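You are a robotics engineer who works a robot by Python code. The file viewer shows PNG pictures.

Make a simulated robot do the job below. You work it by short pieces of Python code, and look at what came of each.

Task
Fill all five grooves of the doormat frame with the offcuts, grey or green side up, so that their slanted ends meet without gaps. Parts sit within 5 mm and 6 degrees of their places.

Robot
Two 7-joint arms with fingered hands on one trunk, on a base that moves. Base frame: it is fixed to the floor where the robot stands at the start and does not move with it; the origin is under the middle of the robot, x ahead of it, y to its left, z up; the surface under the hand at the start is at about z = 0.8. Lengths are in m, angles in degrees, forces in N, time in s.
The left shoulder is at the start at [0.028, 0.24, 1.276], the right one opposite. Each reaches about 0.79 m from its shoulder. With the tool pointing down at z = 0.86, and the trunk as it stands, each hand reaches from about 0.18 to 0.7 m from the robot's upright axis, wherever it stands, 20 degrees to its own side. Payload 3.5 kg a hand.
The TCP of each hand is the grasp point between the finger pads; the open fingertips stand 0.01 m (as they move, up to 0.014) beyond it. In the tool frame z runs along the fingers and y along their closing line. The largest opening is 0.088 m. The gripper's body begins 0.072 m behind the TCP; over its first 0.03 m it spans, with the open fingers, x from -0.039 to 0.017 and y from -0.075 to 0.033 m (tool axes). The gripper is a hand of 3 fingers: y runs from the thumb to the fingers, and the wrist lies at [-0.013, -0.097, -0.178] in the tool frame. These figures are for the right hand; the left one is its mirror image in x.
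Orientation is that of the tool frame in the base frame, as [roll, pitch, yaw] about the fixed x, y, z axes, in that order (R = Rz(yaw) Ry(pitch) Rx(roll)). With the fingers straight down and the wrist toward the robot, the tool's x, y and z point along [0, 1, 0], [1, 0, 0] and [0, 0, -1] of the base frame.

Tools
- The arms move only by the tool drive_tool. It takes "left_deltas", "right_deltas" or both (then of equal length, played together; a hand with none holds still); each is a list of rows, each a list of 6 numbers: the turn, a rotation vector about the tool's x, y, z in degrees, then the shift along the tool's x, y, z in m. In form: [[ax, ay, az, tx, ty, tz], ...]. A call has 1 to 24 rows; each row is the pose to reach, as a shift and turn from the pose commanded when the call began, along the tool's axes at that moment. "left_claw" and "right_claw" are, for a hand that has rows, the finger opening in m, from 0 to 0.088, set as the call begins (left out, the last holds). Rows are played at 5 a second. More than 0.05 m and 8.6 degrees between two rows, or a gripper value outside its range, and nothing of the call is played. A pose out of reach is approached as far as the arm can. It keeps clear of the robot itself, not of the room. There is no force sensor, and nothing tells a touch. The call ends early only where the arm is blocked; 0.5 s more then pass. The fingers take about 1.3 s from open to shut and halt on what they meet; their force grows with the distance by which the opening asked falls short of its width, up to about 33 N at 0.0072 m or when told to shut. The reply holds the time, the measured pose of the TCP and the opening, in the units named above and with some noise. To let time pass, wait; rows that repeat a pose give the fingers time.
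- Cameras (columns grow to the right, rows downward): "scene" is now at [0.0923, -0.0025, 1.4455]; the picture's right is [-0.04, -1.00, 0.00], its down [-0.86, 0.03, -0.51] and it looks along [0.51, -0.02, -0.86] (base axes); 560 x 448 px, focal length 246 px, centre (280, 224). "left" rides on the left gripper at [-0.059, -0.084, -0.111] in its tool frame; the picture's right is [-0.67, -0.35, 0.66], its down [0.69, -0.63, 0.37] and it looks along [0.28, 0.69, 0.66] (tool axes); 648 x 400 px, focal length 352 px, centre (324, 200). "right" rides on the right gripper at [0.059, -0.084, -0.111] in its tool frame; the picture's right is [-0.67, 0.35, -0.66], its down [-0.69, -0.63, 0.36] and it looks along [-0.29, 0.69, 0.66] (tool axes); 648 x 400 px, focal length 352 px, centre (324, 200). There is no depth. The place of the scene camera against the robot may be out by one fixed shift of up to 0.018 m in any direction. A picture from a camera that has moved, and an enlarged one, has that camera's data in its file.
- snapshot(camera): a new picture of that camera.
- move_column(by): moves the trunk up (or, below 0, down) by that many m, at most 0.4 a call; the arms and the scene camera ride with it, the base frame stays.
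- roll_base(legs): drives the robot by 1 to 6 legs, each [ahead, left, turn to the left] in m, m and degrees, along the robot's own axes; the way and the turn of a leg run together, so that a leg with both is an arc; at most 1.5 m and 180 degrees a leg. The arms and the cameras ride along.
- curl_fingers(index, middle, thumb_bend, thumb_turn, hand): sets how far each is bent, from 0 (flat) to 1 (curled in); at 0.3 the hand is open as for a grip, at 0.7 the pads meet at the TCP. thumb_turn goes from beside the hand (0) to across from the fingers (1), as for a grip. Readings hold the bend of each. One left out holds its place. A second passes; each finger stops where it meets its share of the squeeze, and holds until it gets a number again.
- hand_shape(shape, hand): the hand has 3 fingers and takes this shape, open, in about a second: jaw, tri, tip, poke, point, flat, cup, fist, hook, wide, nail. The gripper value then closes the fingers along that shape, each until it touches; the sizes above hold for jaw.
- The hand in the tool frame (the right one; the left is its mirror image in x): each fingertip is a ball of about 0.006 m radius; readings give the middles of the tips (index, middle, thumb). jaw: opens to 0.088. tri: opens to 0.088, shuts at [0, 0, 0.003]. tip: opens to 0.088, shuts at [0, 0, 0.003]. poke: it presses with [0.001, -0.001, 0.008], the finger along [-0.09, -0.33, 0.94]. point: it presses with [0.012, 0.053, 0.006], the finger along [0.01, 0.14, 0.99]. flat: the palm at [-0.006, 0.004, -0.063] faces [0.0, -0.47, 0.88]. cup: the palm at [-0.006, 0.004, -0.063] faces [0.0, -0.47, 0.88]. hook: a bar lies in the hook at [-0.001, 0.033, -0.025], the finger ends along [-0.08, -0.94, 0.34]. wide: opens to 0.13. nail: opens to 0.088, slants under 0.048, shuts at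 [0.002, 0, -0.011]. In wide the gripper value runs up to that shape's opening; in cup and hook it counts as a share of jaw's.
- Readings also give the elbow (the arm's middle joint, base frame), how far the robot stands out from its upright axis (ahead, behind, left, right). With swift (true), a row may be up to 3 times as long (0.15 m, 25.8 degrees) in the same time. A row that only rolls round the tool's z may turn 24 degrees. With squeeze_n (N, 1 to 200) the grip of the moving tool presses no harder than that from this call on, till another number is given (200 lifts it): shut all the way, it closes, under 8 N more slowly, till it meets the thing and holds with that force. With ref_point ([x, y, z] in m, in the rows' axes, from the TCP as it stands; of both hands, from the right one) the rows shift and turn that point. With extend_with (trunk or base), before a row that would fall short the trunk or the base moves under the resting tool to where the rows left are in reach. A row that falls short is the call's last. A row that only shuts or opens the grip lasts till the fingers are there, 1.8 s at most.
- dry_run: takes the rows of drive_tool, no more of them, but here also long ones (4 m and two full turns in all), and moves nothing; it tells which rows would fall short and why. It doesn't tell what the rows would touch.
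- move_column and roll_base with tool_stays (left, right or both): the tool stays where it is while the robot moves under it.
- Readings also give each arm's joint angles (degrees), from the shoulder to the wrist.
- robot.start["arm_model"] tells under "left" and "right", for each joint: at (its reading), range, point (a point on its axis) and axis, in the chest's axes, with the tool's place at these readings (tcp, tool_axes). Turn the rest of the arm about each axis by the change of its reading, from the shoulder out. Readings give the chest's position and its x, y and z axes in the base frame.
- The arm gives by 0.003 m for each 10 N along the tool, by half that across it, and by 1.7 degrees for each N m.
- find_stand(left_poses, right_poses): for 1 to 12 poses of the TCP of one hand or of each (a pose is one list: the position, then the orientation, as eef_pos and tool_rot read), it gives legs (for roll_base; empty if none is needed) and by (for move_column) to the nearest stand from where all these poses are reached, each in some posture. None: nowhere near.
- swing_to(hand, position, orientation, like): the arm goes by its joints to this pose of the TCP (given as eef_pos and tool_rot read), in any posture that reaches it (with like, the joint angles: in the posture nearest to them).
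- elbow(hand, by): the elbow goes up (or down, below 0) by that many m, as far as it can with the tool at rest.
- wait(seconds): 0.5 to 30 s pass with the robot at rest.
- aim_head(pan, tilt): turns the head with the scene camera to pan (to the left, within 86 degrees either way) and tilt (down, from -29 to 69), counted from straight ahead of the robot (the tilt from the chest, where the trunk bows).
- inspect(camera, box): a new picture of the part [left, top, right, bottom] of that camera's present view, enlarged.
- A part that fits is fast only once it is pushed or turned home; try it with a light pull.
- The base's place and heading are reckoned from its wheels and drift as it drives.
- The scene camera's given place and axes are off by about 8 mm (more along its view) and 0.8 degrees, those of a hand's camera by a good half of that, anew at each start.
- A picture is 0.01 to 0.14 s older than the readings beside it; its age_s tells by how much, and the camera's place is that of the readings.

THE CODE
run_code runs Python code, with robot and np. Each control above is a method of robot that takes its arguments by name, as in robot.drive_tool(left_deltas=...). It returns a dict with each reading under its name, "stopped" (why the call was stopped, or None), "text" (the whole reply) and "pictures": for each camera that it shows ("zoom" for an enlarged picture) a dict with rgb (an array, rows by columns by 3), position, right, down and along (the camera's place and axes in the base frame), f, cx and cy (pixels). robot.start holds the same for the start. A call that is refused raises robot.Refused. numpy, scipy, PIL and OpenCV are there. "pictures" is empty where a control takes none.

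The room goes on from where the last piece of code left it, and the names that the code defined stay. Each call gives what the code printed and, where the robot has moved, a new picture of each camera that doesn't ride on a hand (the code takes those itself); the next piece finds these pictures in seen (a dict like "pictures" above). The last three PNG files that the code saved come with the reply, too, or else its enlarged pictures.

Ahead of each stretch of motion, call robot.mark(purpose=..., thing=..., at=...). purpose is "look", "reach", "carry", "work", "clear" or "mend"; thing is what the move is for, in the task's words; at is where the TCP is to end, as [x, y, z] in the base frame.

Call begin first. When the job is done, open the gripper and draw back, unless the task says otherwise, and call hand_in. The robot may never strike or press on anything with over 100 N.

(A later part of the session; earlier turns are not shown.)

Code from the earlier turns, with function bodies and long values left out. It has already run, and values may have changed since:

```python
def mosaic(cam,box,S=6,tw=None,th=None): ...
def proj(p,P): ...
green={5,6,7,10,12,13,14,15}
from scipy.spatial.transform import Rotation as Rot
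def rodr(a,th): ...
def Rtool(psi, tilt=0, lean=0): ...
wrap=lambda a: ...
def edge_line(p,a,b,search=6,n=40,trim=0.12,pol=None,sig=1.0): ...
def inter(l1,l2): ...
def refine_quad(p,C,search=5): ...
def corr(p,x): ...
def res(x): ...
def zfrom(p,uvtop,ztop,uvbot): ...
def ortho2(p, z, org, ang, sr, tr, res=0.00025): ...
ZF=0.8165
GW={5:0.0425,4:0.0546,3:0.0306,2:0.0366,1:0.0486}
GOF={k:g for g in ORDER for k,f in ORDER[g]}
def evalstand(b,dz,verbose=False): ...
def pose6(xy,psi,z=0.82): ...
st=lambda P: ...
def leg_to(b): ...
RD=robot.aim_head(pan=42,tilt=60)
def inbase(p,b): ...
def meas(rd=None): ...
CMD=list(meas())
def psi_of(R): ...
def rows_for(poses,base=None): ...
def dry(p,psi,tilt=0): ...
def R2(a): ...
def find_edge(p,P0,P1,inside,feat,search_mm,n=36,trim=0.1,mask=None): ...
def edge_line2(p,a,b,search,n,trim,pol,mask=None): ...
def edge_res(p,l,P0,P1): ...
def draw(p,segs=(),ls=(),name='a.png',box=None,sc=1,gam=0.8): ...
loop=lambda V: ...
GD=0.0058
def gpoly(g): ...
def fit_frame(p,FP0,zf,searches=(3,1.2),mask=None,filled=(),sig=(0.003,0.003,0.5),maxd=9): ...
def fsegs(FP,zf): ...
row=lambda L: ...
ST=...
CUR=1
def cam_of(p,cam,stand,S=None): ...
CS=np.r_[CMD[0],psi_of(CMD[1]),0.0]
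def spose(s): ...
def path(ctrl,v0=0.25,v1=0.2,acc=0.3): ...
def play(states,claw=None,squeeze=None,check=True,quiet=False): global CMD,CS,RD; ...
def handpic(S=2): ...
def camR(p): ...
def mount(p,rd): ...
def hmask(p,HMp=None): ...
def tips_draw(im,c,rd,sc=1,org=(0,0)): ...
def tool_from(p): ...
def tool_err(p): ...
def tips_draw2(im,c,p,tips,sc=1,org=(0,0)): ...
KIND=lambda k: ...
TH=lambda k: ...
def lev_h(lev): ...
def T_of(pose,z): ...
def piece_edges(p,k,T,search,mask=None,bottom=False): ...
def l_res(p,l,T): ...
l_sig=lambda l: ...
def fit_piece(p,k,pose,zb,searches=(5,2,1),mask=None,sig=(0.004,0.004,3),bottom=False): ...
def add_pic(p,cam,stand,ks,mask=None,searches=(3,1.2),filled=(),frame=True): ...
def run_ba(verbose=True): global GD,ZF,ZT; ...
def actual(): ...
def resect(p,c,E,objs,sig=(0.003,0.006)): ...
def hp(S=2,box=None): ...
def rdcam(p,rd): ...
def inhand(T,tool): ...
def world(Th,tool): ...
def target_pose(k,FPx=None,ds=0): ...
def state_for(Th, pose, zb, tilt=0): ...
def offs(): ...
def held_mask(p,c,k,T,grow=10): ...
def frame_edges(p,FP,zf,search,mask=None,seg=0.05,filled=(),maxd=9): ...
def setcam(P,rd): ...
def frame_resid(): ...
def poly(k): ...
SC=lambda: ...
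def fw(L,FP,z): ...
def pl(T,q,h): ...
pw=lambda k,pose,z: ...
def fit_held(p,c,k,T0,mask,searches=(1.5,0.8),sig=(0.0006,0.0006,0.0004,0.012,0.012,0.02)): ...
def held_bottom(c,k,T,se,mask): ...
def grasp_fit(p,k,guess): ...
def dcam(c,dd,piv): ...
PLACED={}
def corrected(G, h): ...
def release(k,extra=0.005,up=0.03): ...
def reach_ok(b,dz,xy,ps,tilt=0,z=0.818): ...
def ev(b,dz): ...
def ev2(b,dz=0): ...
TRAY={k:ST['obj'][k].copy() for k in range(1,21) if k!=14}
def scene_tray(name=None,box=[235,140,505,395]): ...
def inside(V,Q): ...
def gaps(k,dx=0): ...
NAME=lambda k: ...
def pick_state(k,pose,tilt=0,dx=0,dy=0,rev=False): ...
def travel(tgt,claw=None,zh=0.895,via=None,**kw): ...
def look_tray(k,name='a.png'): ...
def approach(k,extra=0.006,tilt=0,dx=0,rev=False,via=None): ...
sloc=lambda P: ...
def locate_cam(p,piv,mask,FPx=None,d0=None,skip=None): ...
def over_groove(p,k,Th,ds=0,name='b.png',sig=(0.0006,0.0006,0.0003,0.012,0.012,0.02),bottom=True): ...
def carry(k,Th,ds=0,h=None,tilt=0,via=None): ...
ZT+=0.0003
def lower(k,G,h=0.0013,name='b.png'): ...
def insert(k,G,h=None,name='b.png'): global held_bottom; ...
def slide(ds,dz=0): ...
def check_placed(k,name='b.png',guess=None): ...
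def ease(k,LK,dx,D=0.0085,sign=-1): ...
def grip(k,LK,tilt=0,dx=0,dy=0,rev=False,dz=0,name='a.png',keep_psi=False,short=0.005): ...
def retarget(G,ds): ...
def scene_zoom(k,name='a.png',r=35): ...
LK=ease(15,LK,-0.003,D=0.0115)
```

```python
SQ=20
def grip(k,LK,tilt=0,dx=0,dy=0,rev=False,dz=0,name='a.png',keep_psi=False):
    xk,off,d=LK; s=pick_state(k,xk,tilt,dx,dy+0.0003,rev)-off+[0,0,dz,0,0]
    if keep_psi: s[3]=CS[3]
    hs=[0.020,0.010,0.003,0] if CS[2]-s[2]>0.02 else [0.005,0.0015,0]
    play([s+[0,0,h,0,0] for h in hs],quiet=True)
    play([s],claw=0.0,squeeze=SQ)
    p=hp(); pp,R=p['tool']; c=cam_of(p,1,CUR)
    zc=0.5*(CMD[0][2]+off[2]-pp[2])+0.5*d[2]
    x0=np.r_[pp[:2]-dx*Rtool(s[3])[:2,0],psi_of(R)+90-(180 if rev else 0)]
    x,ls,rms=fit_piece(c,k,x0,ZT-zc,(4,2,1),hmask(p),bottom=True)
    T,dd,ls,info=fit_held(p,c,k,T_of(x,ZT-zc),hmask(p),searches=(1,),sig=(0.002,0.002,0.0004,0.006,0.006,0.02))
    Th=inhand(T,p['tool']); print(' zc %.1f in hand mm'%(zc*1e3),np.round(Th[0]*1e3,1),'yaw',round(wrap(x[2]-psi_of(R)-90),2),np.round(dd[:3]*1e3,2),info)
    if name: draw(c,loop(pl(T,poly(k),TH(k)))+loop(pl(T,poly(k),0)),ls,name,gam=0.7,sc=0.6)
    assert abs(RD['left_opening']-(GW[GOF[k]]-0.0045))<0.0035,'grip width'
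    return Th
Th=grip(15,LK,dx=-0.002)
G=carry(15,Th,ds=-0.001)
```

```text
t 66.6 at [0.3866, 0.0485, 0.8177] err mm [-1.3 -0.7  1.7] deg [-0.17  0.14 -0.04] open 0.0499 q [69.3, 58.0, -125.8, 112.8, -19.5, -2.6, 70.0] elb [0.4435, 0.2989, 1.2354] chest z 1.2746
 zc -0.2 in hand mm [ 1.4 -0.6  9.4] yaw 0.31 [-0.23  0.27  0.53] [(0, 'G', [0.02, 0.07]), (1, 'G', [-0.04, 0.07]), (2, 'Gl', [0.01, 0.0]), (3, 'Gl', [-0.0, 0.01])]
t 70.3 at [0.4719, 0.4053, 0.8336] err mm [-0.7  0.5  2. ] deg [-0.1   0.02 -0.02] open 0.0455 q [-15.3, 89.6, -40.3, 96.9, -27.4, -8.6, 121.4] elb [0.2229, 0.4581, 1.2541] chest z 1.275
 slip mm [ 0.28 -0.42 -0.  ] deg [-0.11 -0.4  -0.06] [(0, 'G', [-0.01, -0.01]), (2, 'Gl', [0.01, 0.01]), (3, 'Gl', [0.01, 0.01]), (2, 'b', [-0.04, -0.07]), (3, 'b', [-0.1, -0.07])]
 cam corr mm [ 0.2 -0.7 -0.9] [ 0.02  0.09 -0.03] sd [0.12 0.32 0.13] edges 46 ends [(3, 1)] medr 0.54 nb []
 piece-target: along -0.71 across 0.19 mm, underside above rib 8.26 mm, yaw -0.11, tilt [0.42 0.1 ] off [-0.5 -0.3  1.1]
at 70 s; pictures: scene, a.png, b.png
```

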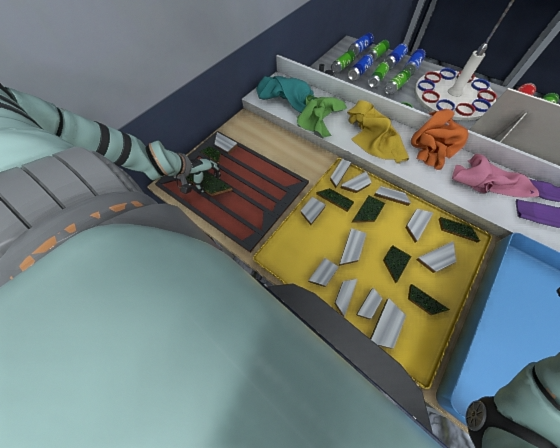

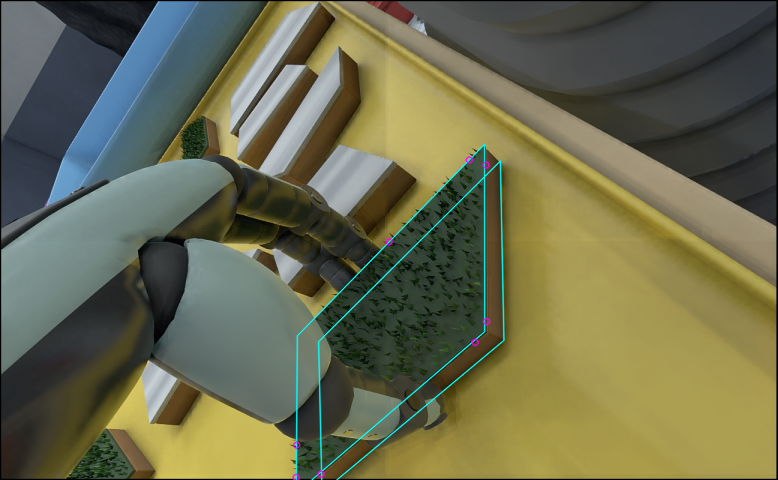

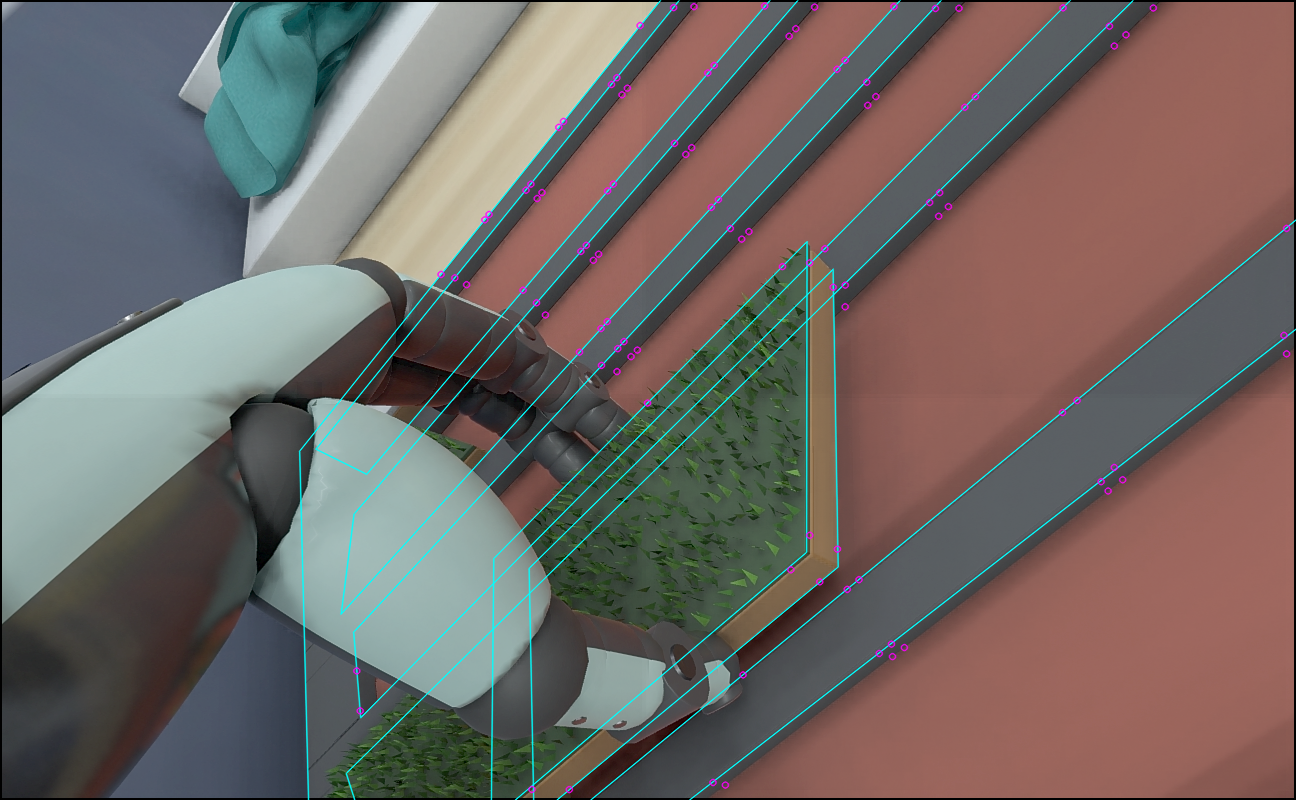

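```python
G2=insert(15,retarget(G,-0.0012))
```

```text
slip mm [-0.01  0.2   0.17] deg [-0.   -0.24  0.09] [(0, 'G', [0.06, -0.02]), (1, 'G', [-0.03, 0.08]), (2, 'Gl', [0.01, 0.0]), (3, 'Gl', [0.0, 0.01])]
 cam corr mm [ 0.9  0.1 -1. ] [ 0.03  0.15 -0.04] sd [0.15 0.47 0.13] edges 43 ends [(3, 1), (3, 1)] medr 0.72 nb []
 piece-target: along 1.51 across 0.32 mm, underside above rib -1.89 mm, yaw -0.03, tilt [0.75 0.06] off [-0.4  1.2  2. ]
[[-0.0051, 0.0296, 0.0032], [0.0093, 0.0296, 0.0032], [-0.0005, -0.0301, 0.0021]]
at 72 s; pictures: scene, b.png
```

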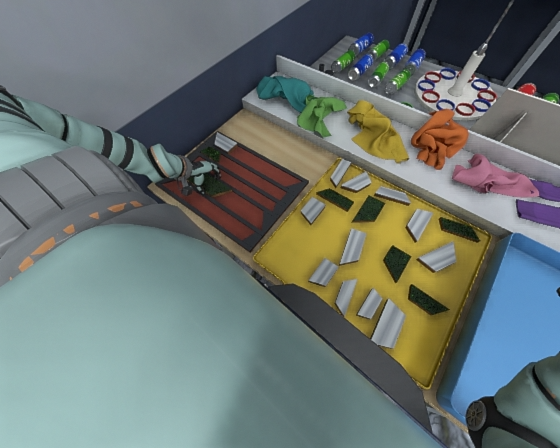

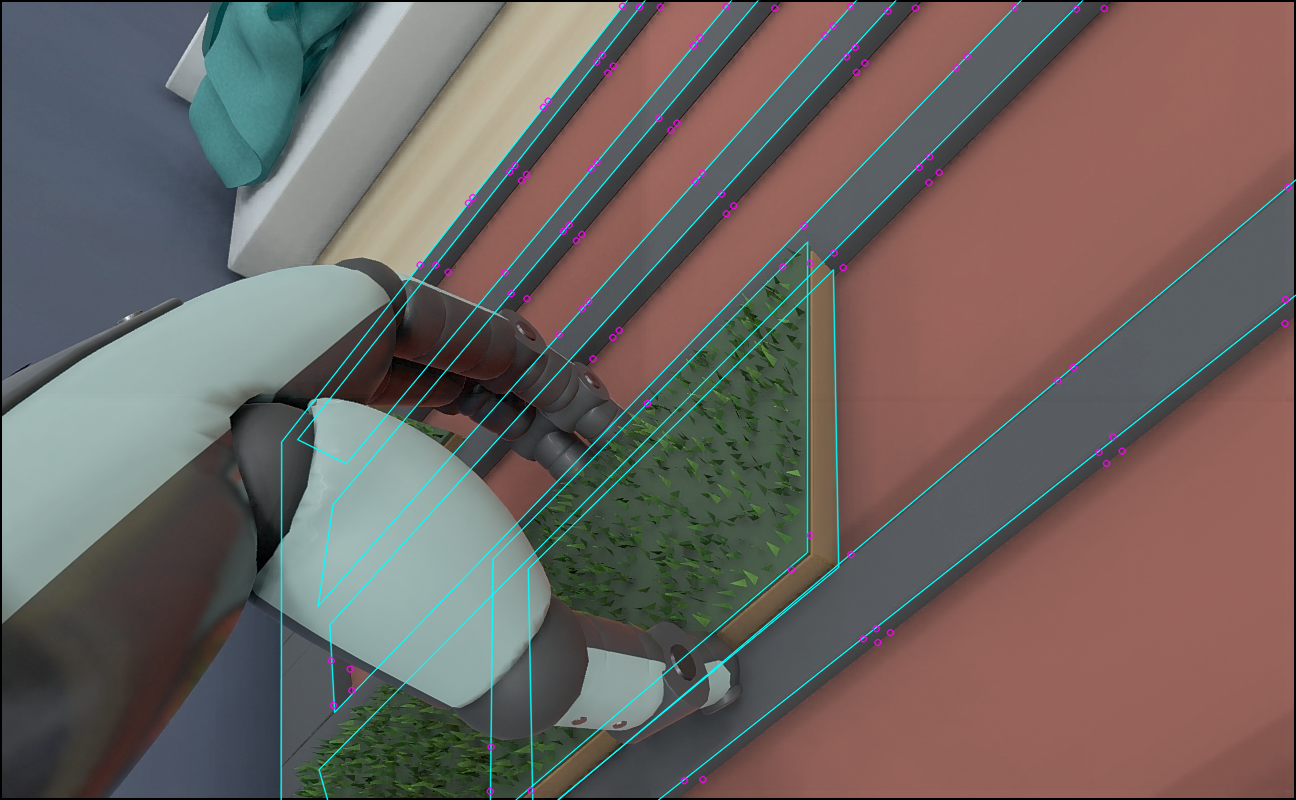

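```python
def guess_of(G): return np.r_[G['Tw'][0][:2],ST['obj'][0][2]]
release(15,extra=0.004); _=check_placed(15,guess=guess_of(G2)); scene_zoom(15,'c.png',45)
o=scene_tray(); print(gaps(6),gaps(6,-0.008))
```

```text
t 73.5 at [0.4729, 0.4058, 0.8527] err mm [0.  0.5 2.3] deg [ 0.    0.   -0.12] open 0.0609 q [-18.6, 92.9, -36.9, 99.6, -26.0, -8.6, 122.1] elb [0.2235, 0.4608, 1.2715] chest z 1.275
 cam corr mm [-0.1  0.1 -0.9] [0.08 0.13 0.04] sd [0.24 1.48 0.13] edges 45 ends [] medr 0.35 nb []
 PLACED 15 along/across mm [0.58 1.03] dz 0.88 yaw 0.0 [(0, 'G', [0.27, 0.03]), (1, 'G', [0.17, 0.26]), (2, 'Gl', [0.05, 0.0]), (3, 'Gl', [0.04, 0.03])]
scene moved: {} unseen []
[(40, None), (28, 2)] [(40, None), (29, 2)]
at 73 s; pictures: scene, b.png, c.png
```

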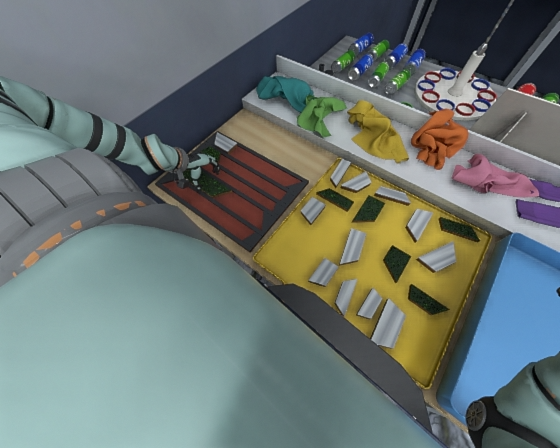

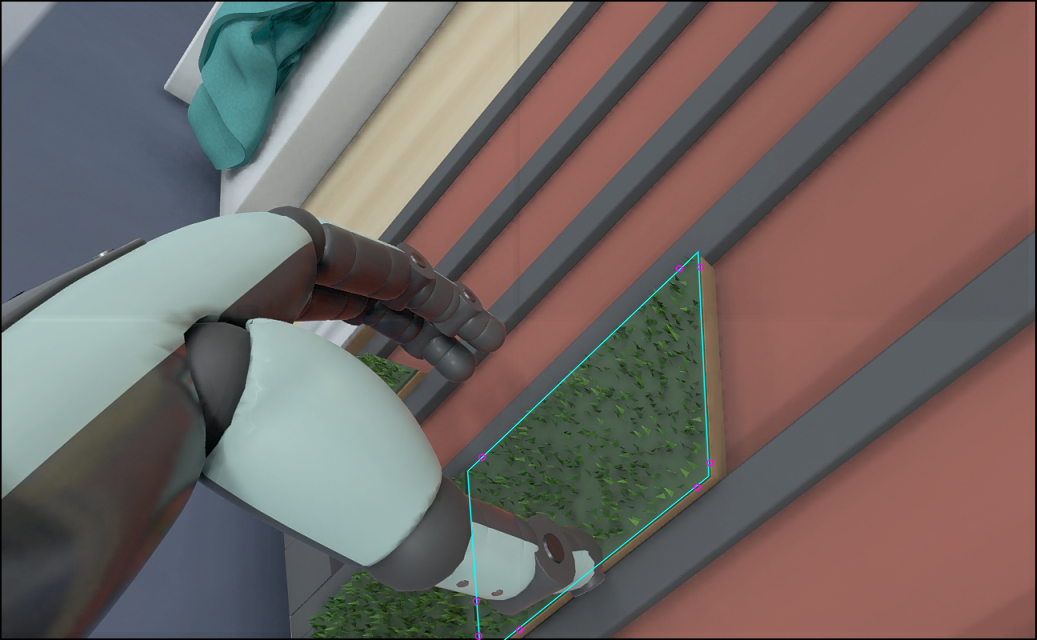

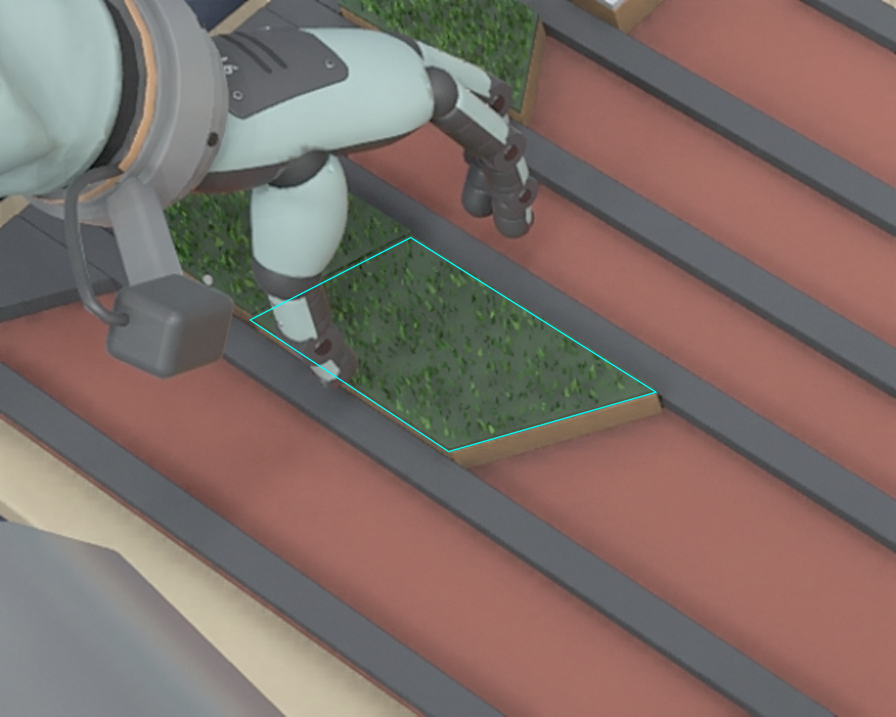

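```python
def scene_placed(box=[140,120,320,260],name=None,update=True):
    M=mosaic('scene',box); c=cam_of(M,0,CUR); FPx=ST['obj'][0]; mk=np.zeros(M['rgb'].shape[:2],bool)
    for j in PLACED: mk|=held_mask(M,c,j,T_of(PLACED[j],ZF-GD),4)
    x,E,rms=fit_frame(c,FPx,ZF,(3,1.2),mk,list(PLACED)); print(' frame seen',np.round((x-FPx)*[1e3,1e3,1],2),len(E),round(rms,2))
    to=lambda ps,a,b:np.r_[R2(b[2]-a[2])@(ps[:2]-a[:2])+b[:2],ps[2]+b[2]-a[2]]; L=[]; out={}
    for j in PLACED:
        y,ls,rms=fit_piece(c,j,to(PLACED[j],FPx,x),ZF-GD,(1.5,0.8),sig=(0.001,0.001,0.6)); L+=ls; y=to(y,x,FPx); tp=target_pose(j)
        ok=any(l['i'] in(1,3) for l in ls) and any(l['i'] in(0,2) for l in ls)
        print('  ',j,np.round((y-tp)[:2]@R2(tp[2])*1e3,1),round(y[2]-tp[2],1),'was',np.round((PLACED[j]-tp)[:2]@R2(tp[2])*1e3,1),''.join(str(l['i']) for l in ls),'' if ok else '?',end=';')
        if ok and update: PLACED[j]=0.5*(y+PLACED[j])
    print()
    if name: draw(c,[],L+E,name,gam=0.65)
tp=target_pose(15); PLACED[15]=tp+np.r_[R2(tp[2])@[0.0002,0.0004],0]
LK=approach(6); scene_placed()
Th=grip(6,LK)
G=carry(6,Th,ds=0.0005,h=0.005)
```

```text
t 76.4 at [0.6086, 0.034, 0.8444] err mm [-0.6 -0.1  1.1] deg [ 0.   0.  -0.1] open 0.0425 q [40.1, 49.4, -66.7, 97.2, 38.0, -68.5, 95.2] elb [0.3914, 0.3037, 1.1272] chest z 1.275
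 cam corr [ 0.3 -0.7 -0.3] [-0.02  0.02  0.01] off [-0.4 -0.8  0.8 -0.1  0. ] piece moved [ 0.2 -0.1 -0. ] [(0, 'G'), (1, 'G'), (2, 'Gl'), (2, 'b'), (3, 'Gl')] 11
 frame seen [ 0.16 -0.01 -0.01] 66 0.11
   14 [-1.   0.4] -0.1 was [-1.   0.4]  ?;   20 [-0.4 -0.1] -0.0 was [-0.4 -0.1]  ?;   10 [-0.6 -0.6] 0.2 was [-0.6 -0.4] 02 ?;   15 [1.1 0.4] -0.0 was [0.2 0.4] 023 ;
t 78.8 at [0.6085, 0.035, 0.8188] err mm [-1.1  0.   2.3] deg [ 0.    0.   -0.04] open 0.0299 q [38.5, 46.8, -67.4, 92.3, 34.1, -64.4, 94.4] elb [0.389, 0.2954, 1.1133] chest z 1.275
 zc -0.9 in hand mm [-0.3 -0.5  9. ] yaw 0.09 [-0.17  0.86  1.3 ] [(0, 'G', [0.02, 0.04]), (1, 'G', [0.02, 0.05]), (2, 'Gl', [0.02, 0.0]), (3, 'Gl', [-0.01, 0.02])]
t 81.3 at [0.5513, 0.2331, 0.8285] err mm [-1.5 -0.4  0.7] deg [-0.1   0.02 -0.14] open 0.0292 q [20.3, 76.8, -62.8, 105.4, 22.8, -39.5, 91.6] elb [0.3056, 0.4236, 1.1967] chest z 1.276
 slip mm [0.08 0.21 0.03] deg [-0.17 -0.17 -0.12] [(0, 'G', [0.0, -0.01]), (1, 'G', [0.03, -0.0]), (2, 'Gl', [0.01, 0.01]), (3, 'Gl', [-0.01, 0.01]), (2, 'b', [0.01, -0.08])]
 cam corr mm [ 0.8  0.5 -0.5] [ 0.05  0.03 -0.08] sd [0.09 0.06 0.19] edges 20 ends [(1, 3), (0, 3), (0, 3), (0, 3)] medr 0.38 nb []
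 piece-target: along -0.53 across 1.05 mm, underside above rib 3.98 mm, yaw -0.35, tilt [ 0.18 -0.18] off [-0.6  0.1  0.2]
at 81 s; pictures: scene, a.png, b.png
```

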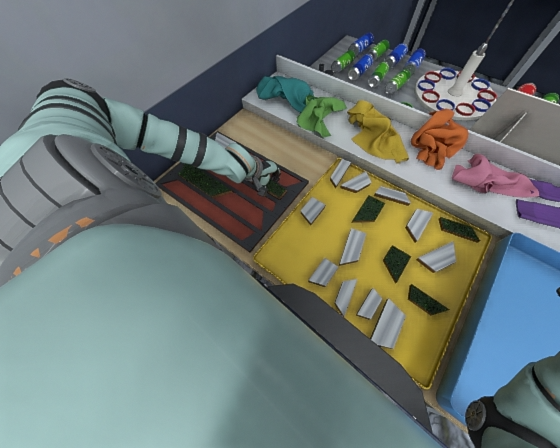

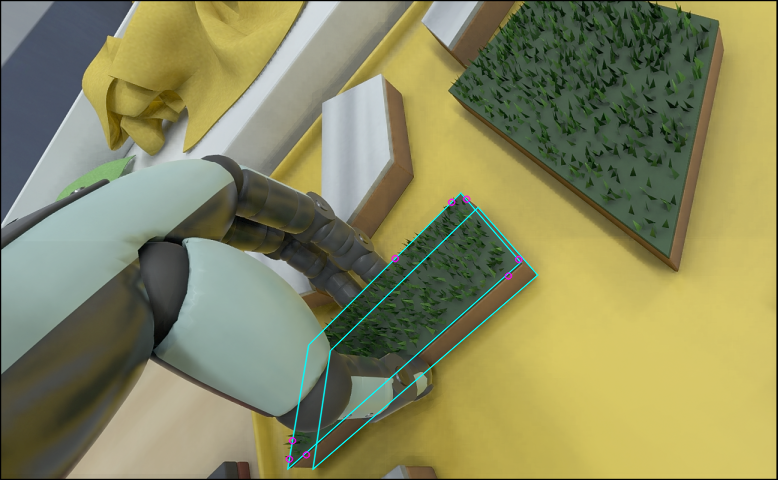

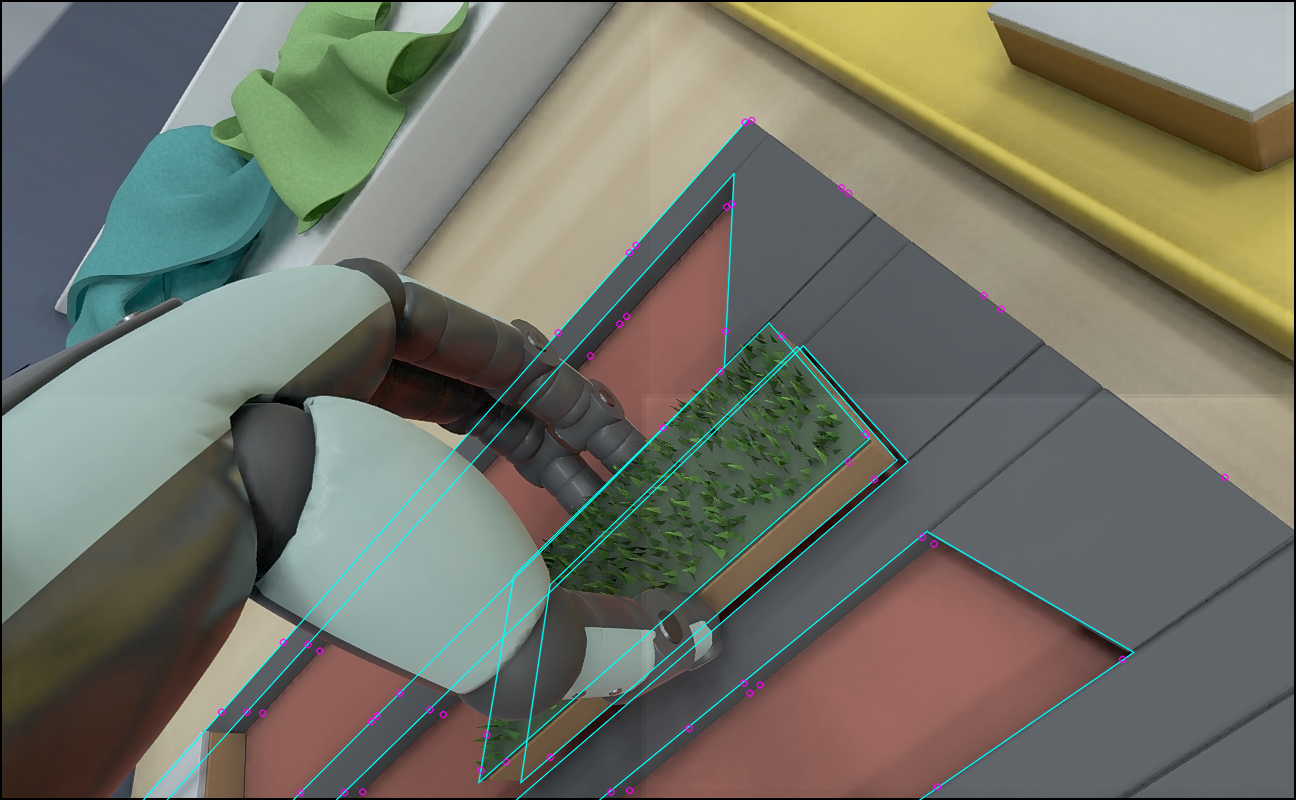

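```python
def insert(k,G,h=None,name='b.png'):
    global held_bottom
    if h is None: h=-0.0028 if k in green else -0.0045
    s=corrected(G,h); h0=G['err'][2]
    zs=[h0-0.0003,-0.001,h] if h0<0.003 else ([h0-0.001,0.001,-0.0012,h] if h0<0.007 else [h0-0.001,(h0+0.001)/2,0.001,(h+0.001)/2,h])
    play([s+[0,0,z-h,0,0] for z in zs],quiet=True)
    hb=held_bottom; held_bottom=lambda *a:[]
    try: G2=over_groove(hp(),k,G['Th'],0,name)
    finally: held_bottom=hb
    return G2
G2=insert(6,G)
```

```text
slip mm [-0.02  0.1   0.02] deg [-0.1   0.37 -0.19] [(0, 'G', [0.01, 0.01]), (1, 'G', [0.0, 0.01]), (2, 'Gl', [0.01, 0.0]), (3, 'Gl', [-0.01, 0.02])]
 cam corr mm [ 1.2 -0.7 -1.2] [-0.09  0.1   0.01] sd [0.1  0.07 0.19] edges 20 ends [(1, 3), (0, 3), (0, 3), (0, 3)] medr 0.36 nb []
 piece-target: along 1.42 across -0.49 mm, underside above rib -2.24 mm, yaw -0.05, tilt [-0.23 -0.23] off [0.1 1.  0.8]
at 82 s; pictures: scene, b.png
```

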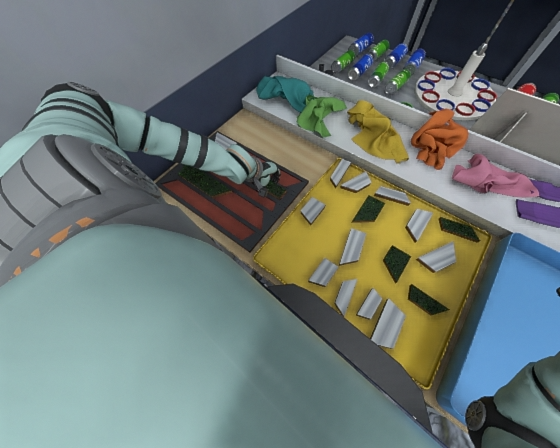

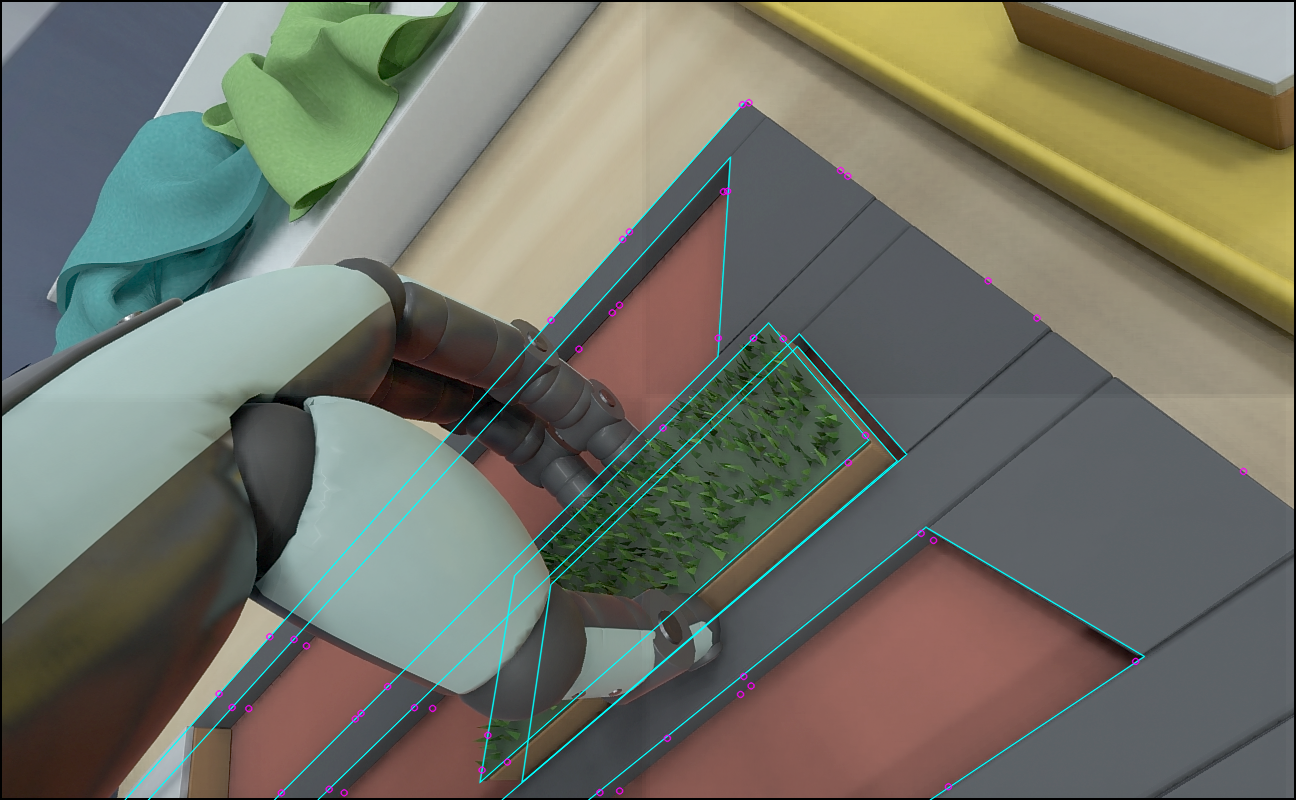

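```python
slide(-0.0022); release(6,extra=0.004); _=check_placed(6,'c.png')
print(gaps(7))
LK=approach(7)
Th=grip(7,LK,dz=0.0005)
G=carry(7,Th,ds=0.0,h=0.0055)
```

```text
t 85.6 at [0.5508, 0.2312, 0.8526] err mm [-2.7 -0.5  1.6] deg [0.   0.   0.01] open 0.0402 q [21.2, 80.0, -61.9, 109.8, 26.6, -42.1, 91.7] elb [0.3042, 0.4243, 1.2122] chest z 1.276
 cam corr mm [ 0.9  0.2 -0.7] [-0.05  0.04 -0.05] sd [0.07 0.06 0.2 ] edges 21 ends [(1, 3), (0, 3), (0, 3), (0, 3), (0, 3)] medr 0.24 nb []
 PLACED 6 along/across mm [-0.23 -0.69] dz 0.2 yaw 0.06 [(0, 'G', [0.21, 0.12]), (2, 'Gl', [0.0, 0.03]), (3, 'Gl', [0.01, -0.01])]
[(40, None), (40, None)]
t 88.8 at [0.612, -0.0698, 0.8444] err mm [-2.6 -0.6  1.1] deg [-0.19  0.12 -0.02] open 0.0605 q [59.2, 35.5, -79.1, 59.5, 130.2, -50.6, -57.8] elb [0.4552, 0.2024, 1.1586] chest z 1.2757
 cam corr [0.8 0.4 0.4] [-0.17  0.17 -0.01] off [-1.8 -0.2  1.6 -0.   0. ] piece moved [ 0.2  0.6 -0.1] [(0, 'G'), (2, 'Gl'), (2, 'b'), (3, 'G')] 11
t 92.0 at [0.6149, -0.0698, 0.8184] err mm [-1.1 -1.3  2.2] deg [-0.1   0.01  0.02] open 0.0465 q [57.7, 31.6, -79.2, 52.1, 133.0, -50.9, -63.6] elb [0.4491, 0.1882, 1.1442] chest z 1.275
 zc -0.1 in hand mm [-1.4 -0.1 10.4] yaw 0.11 [0.03 0.14 0.35] [(0, 'G', [0.01, 0.1]), (2, 'Gl', [0.0, 0.01]), (3, 'G', [0.05, -0.08])]
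Traceback (most recent call last):
  File "code66", line 4, in <module>
    Th=grip(7,LK,dz=0.0005)
  File "code61", line 15, in grip
    assert abs(RD['left_opening']-(GW[GOF[k]]-0.0045))<0.0035,'grip width'
           ^^^^^^^^^^^^^^^^^^^^^^^^^^^^^^^^^^^^^^^^^^^^^^^^^^
AssertionError: grip width
at 92 s; pictures: scene, c.png, a.png
```

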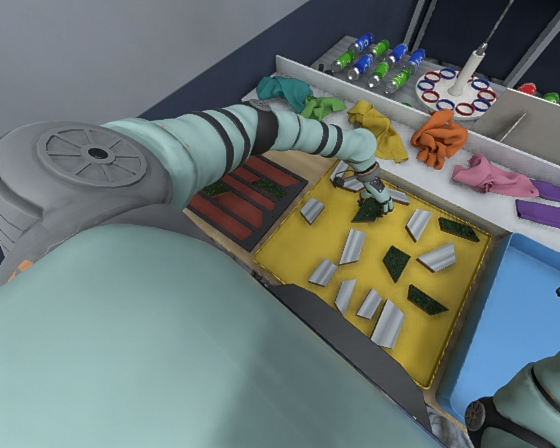

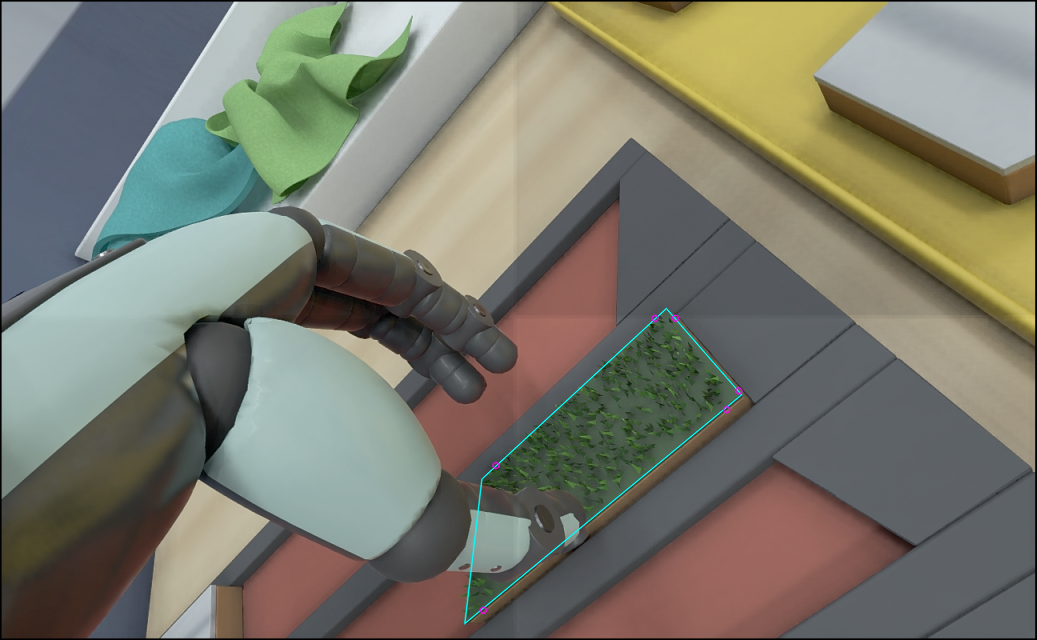

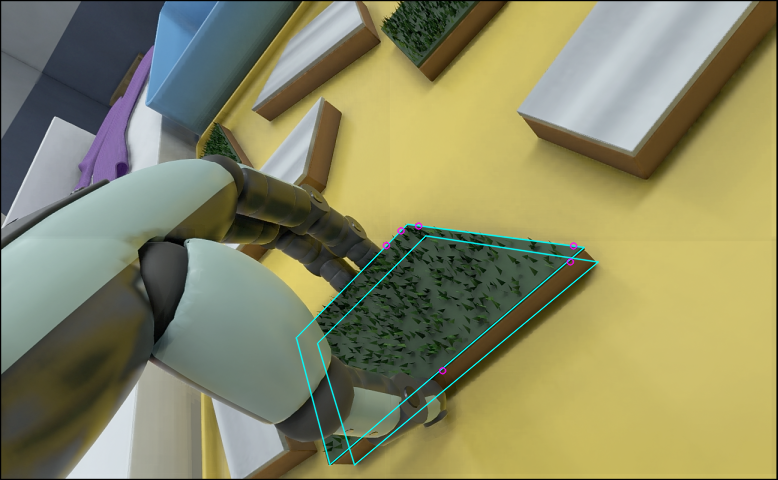

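```python
def held_now(k,LK,dx=0,rev=False,name='a.png'):
    xk,off,d=LK; p=hp(); pp,R=p['tool']; c=cam_of(p,1,CUR)
    zc=0.5*(CMD[0][2]+off[2]-pp[2])+0.5*d[2]
    x0=np.r_[pp[:2]-dx*Rtool(CS[3])[:2,0],CS[3]+90-(180 if rev else 0)]
    x,ls,rms=fit_piece(c,k,x0,ZT-zc,(4,2,1),hmask(p),bottom=True)
    T,dd,ls,info=fit_held(p,c,k,T_of(x,ZT-zc),hmask(p),searches=(1,),sig=(0.002,0.002,0.0004,0.006,0.006,0.02))
    Th=inhand(T,p['tool']); print(' zc %.1f in hand mm'%(zc*1e3),np.round(Th[0]*1e3,1),'yaw',round(wrap(x[2]-psi_of(R)-90),2),np.round(dd[:3]*1e3,2),info)
    if name: draw(c,loop(pl(T,poly(k),TH(k)))+loop(pl(T,poly(k),0)),ls,name,gam=0.7,sc=0.6)
    assert -0.011<RD['left_opening']-GW[GOF[k]]<0 and len(ls)>=2,'grip'
    return Th
def grip(k,LK,tilt=0,dx=0,dy=0,rev=False,dz=0,name='a.png',keep_psi=False):
    xk,off,d=LK; s=pick_state(k,xk,tilt,dx,dy+0.0003,rev)-off+[0,0,dz,0,0]
    if keep_psi: s[3]=CS[3]
    hs=[0.020,0.010,0.003,0] if CS[2]-s[2]>0.02 else [0.005,0.0015,0]
    play([s+[0,0,h,0,0] for h in hs],quiet=True)
    play([s],claw=0.0,squeeze=SQ)
    return held_now(k,LK,dx,rev,name)
SQ=16
Th=held_now(7,LK,name=None)
G=carry(7,Th,ds=0.0,h=0.0055)
```

```text
zc -0.1 in hand mm [-1.4 -0.1 10.4] yaw 0.11 [0.03 0.14 0.35] [(0, 'G', [0.03, 0.07]), (2, 'Gl', [0.0, 0.01]), (3, 'G', [0.05, -0.07])]
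t 95.5 at [0.447, 0.246, 0.8332] err mm [-0.7  1.   3.6] deg [ 0.11  0.08 -0.24] open 0.0452 q [2.0, 84.0, -57.9, 121.3, 4.1, -45.8, 108.8] elb [0.2542, 0.4483, 1.2155] chest z 1.2742
 slip mm [ 1.42  0.51 -0.05] deg [-0.    0.01  0.07] [(3, 'G', [0.0, -0.07])]
 cam corr mm [-0.   0.6 -2. ] [ 0.09 -0.02 -0.03] sd [0.1  0.05 0.17] edges 28 ends [(1, 3), (3, 3), (3, 3), (5, 3), (0, 3), (0, 3), (0, 3), (0, 3), (0, 3), (0, 3)] medr 0.5 nb [(15, 3, -0.2), (6, 2, -0.0), (6, 3, -0.1)]
 piece-target: along 2.26 across 1.68 mm, underside above rib 5.71 mm, yaw -0.21, tilt [ 0.2  -0.09] off [-0.7  1.6  1.6]
at 95 s; pictures: scene, b.png
```

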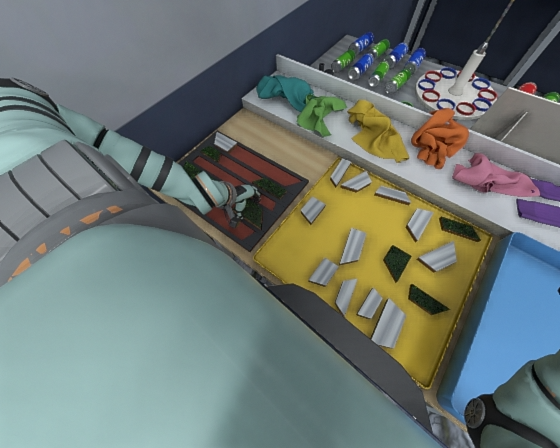

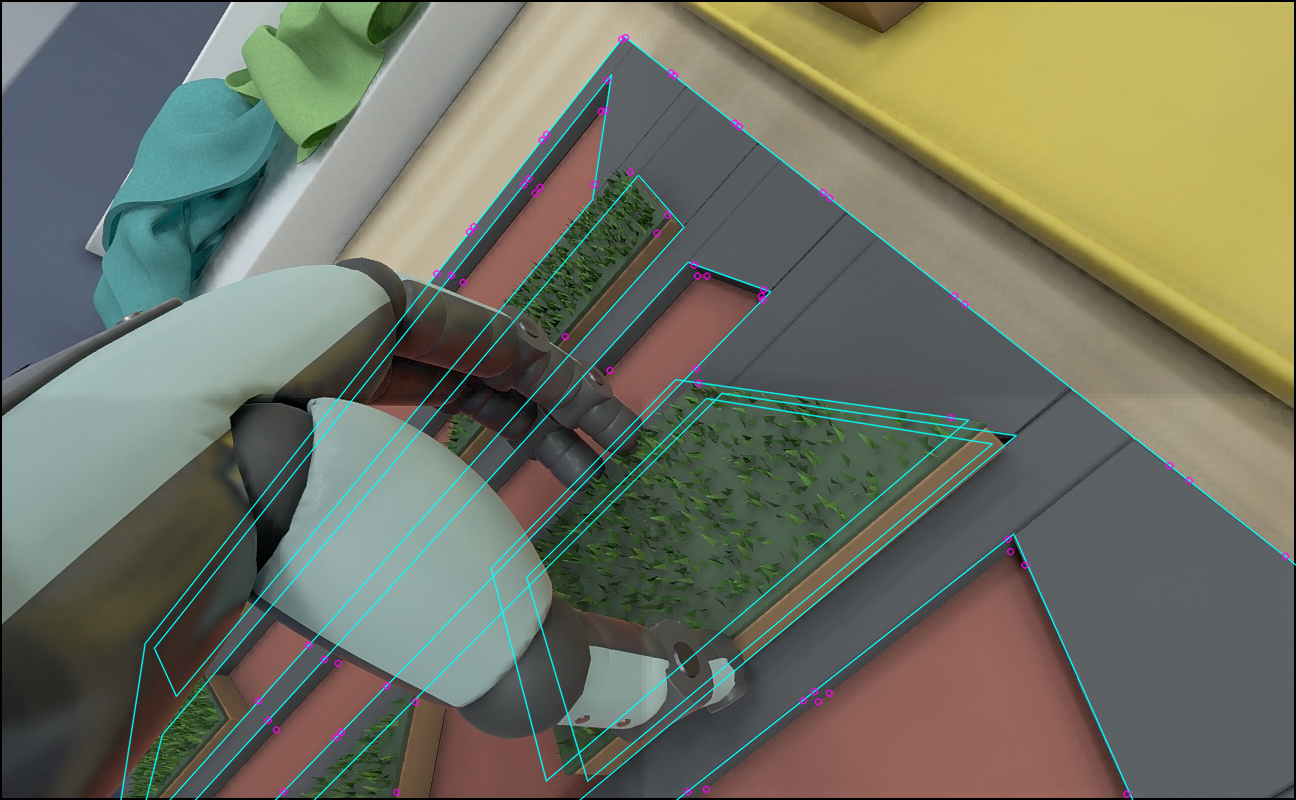

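```python
def fit_held_wide(p,c,k,T0,mask,sig=(0.002,0.002,0.002,0.04,0.04,0.03)):
    best=None
    for dz in (0,-0.002,-0.004):
        T1=(T0[0]+[0,0,dz],T0[1])
        try: T,d,ls,info=fit_held(p,c,k,T1,mask,searches=(3,1.5,0.8),sig=sig)
        except Exception as e: continue
        sc=sum(l['n']*(1 if l['lev']!='G' else 0.4) for l in ls if abs(l_res(c,l,T)).max()<0.3)
        if best is None or sc>best[0]: best=(sc,T,ls,info)
    sc,T,ls,info=best; d=np.r_[T0[1].T@(T[0]-T0[0]),Rot.from_matrix(T0[1].T@T[1]).as_rotvec()]
    return T,d,ls,info
p=G['p']; c=cam_of(p,1,CUR); T,d,ls,info=fit_held_wide(p,c,7,world(Th,p['tool']),hmask(p)); print(np.round(d[:3]*1e3,2),np.round(np.degrees(d[3:]),2),info)
Z=hp(4,[240,160,520,400]); cz=cam_of(Z,1,CUR); draw(cz,loop(pl(T,poly(7),TH(7)))+loop(pl(T,poly(7),0)),gam=0.6)
PLACED[7]=target_pose(7); scene_zoom(7,'c.png',35); del PLACED[7]
```

```text
[ 0.06  2.1  -0.74] [-0.31 -0.56  0.23] [(0, 'G', [0.08, -0.05]), (2, 'Gl', [-0.01, 0.0]), (3, 'G', [0.03, -0.05]), (2, 'b', [0.02, 0.02])]
at 95 s; pictures: a.png, c.png
```

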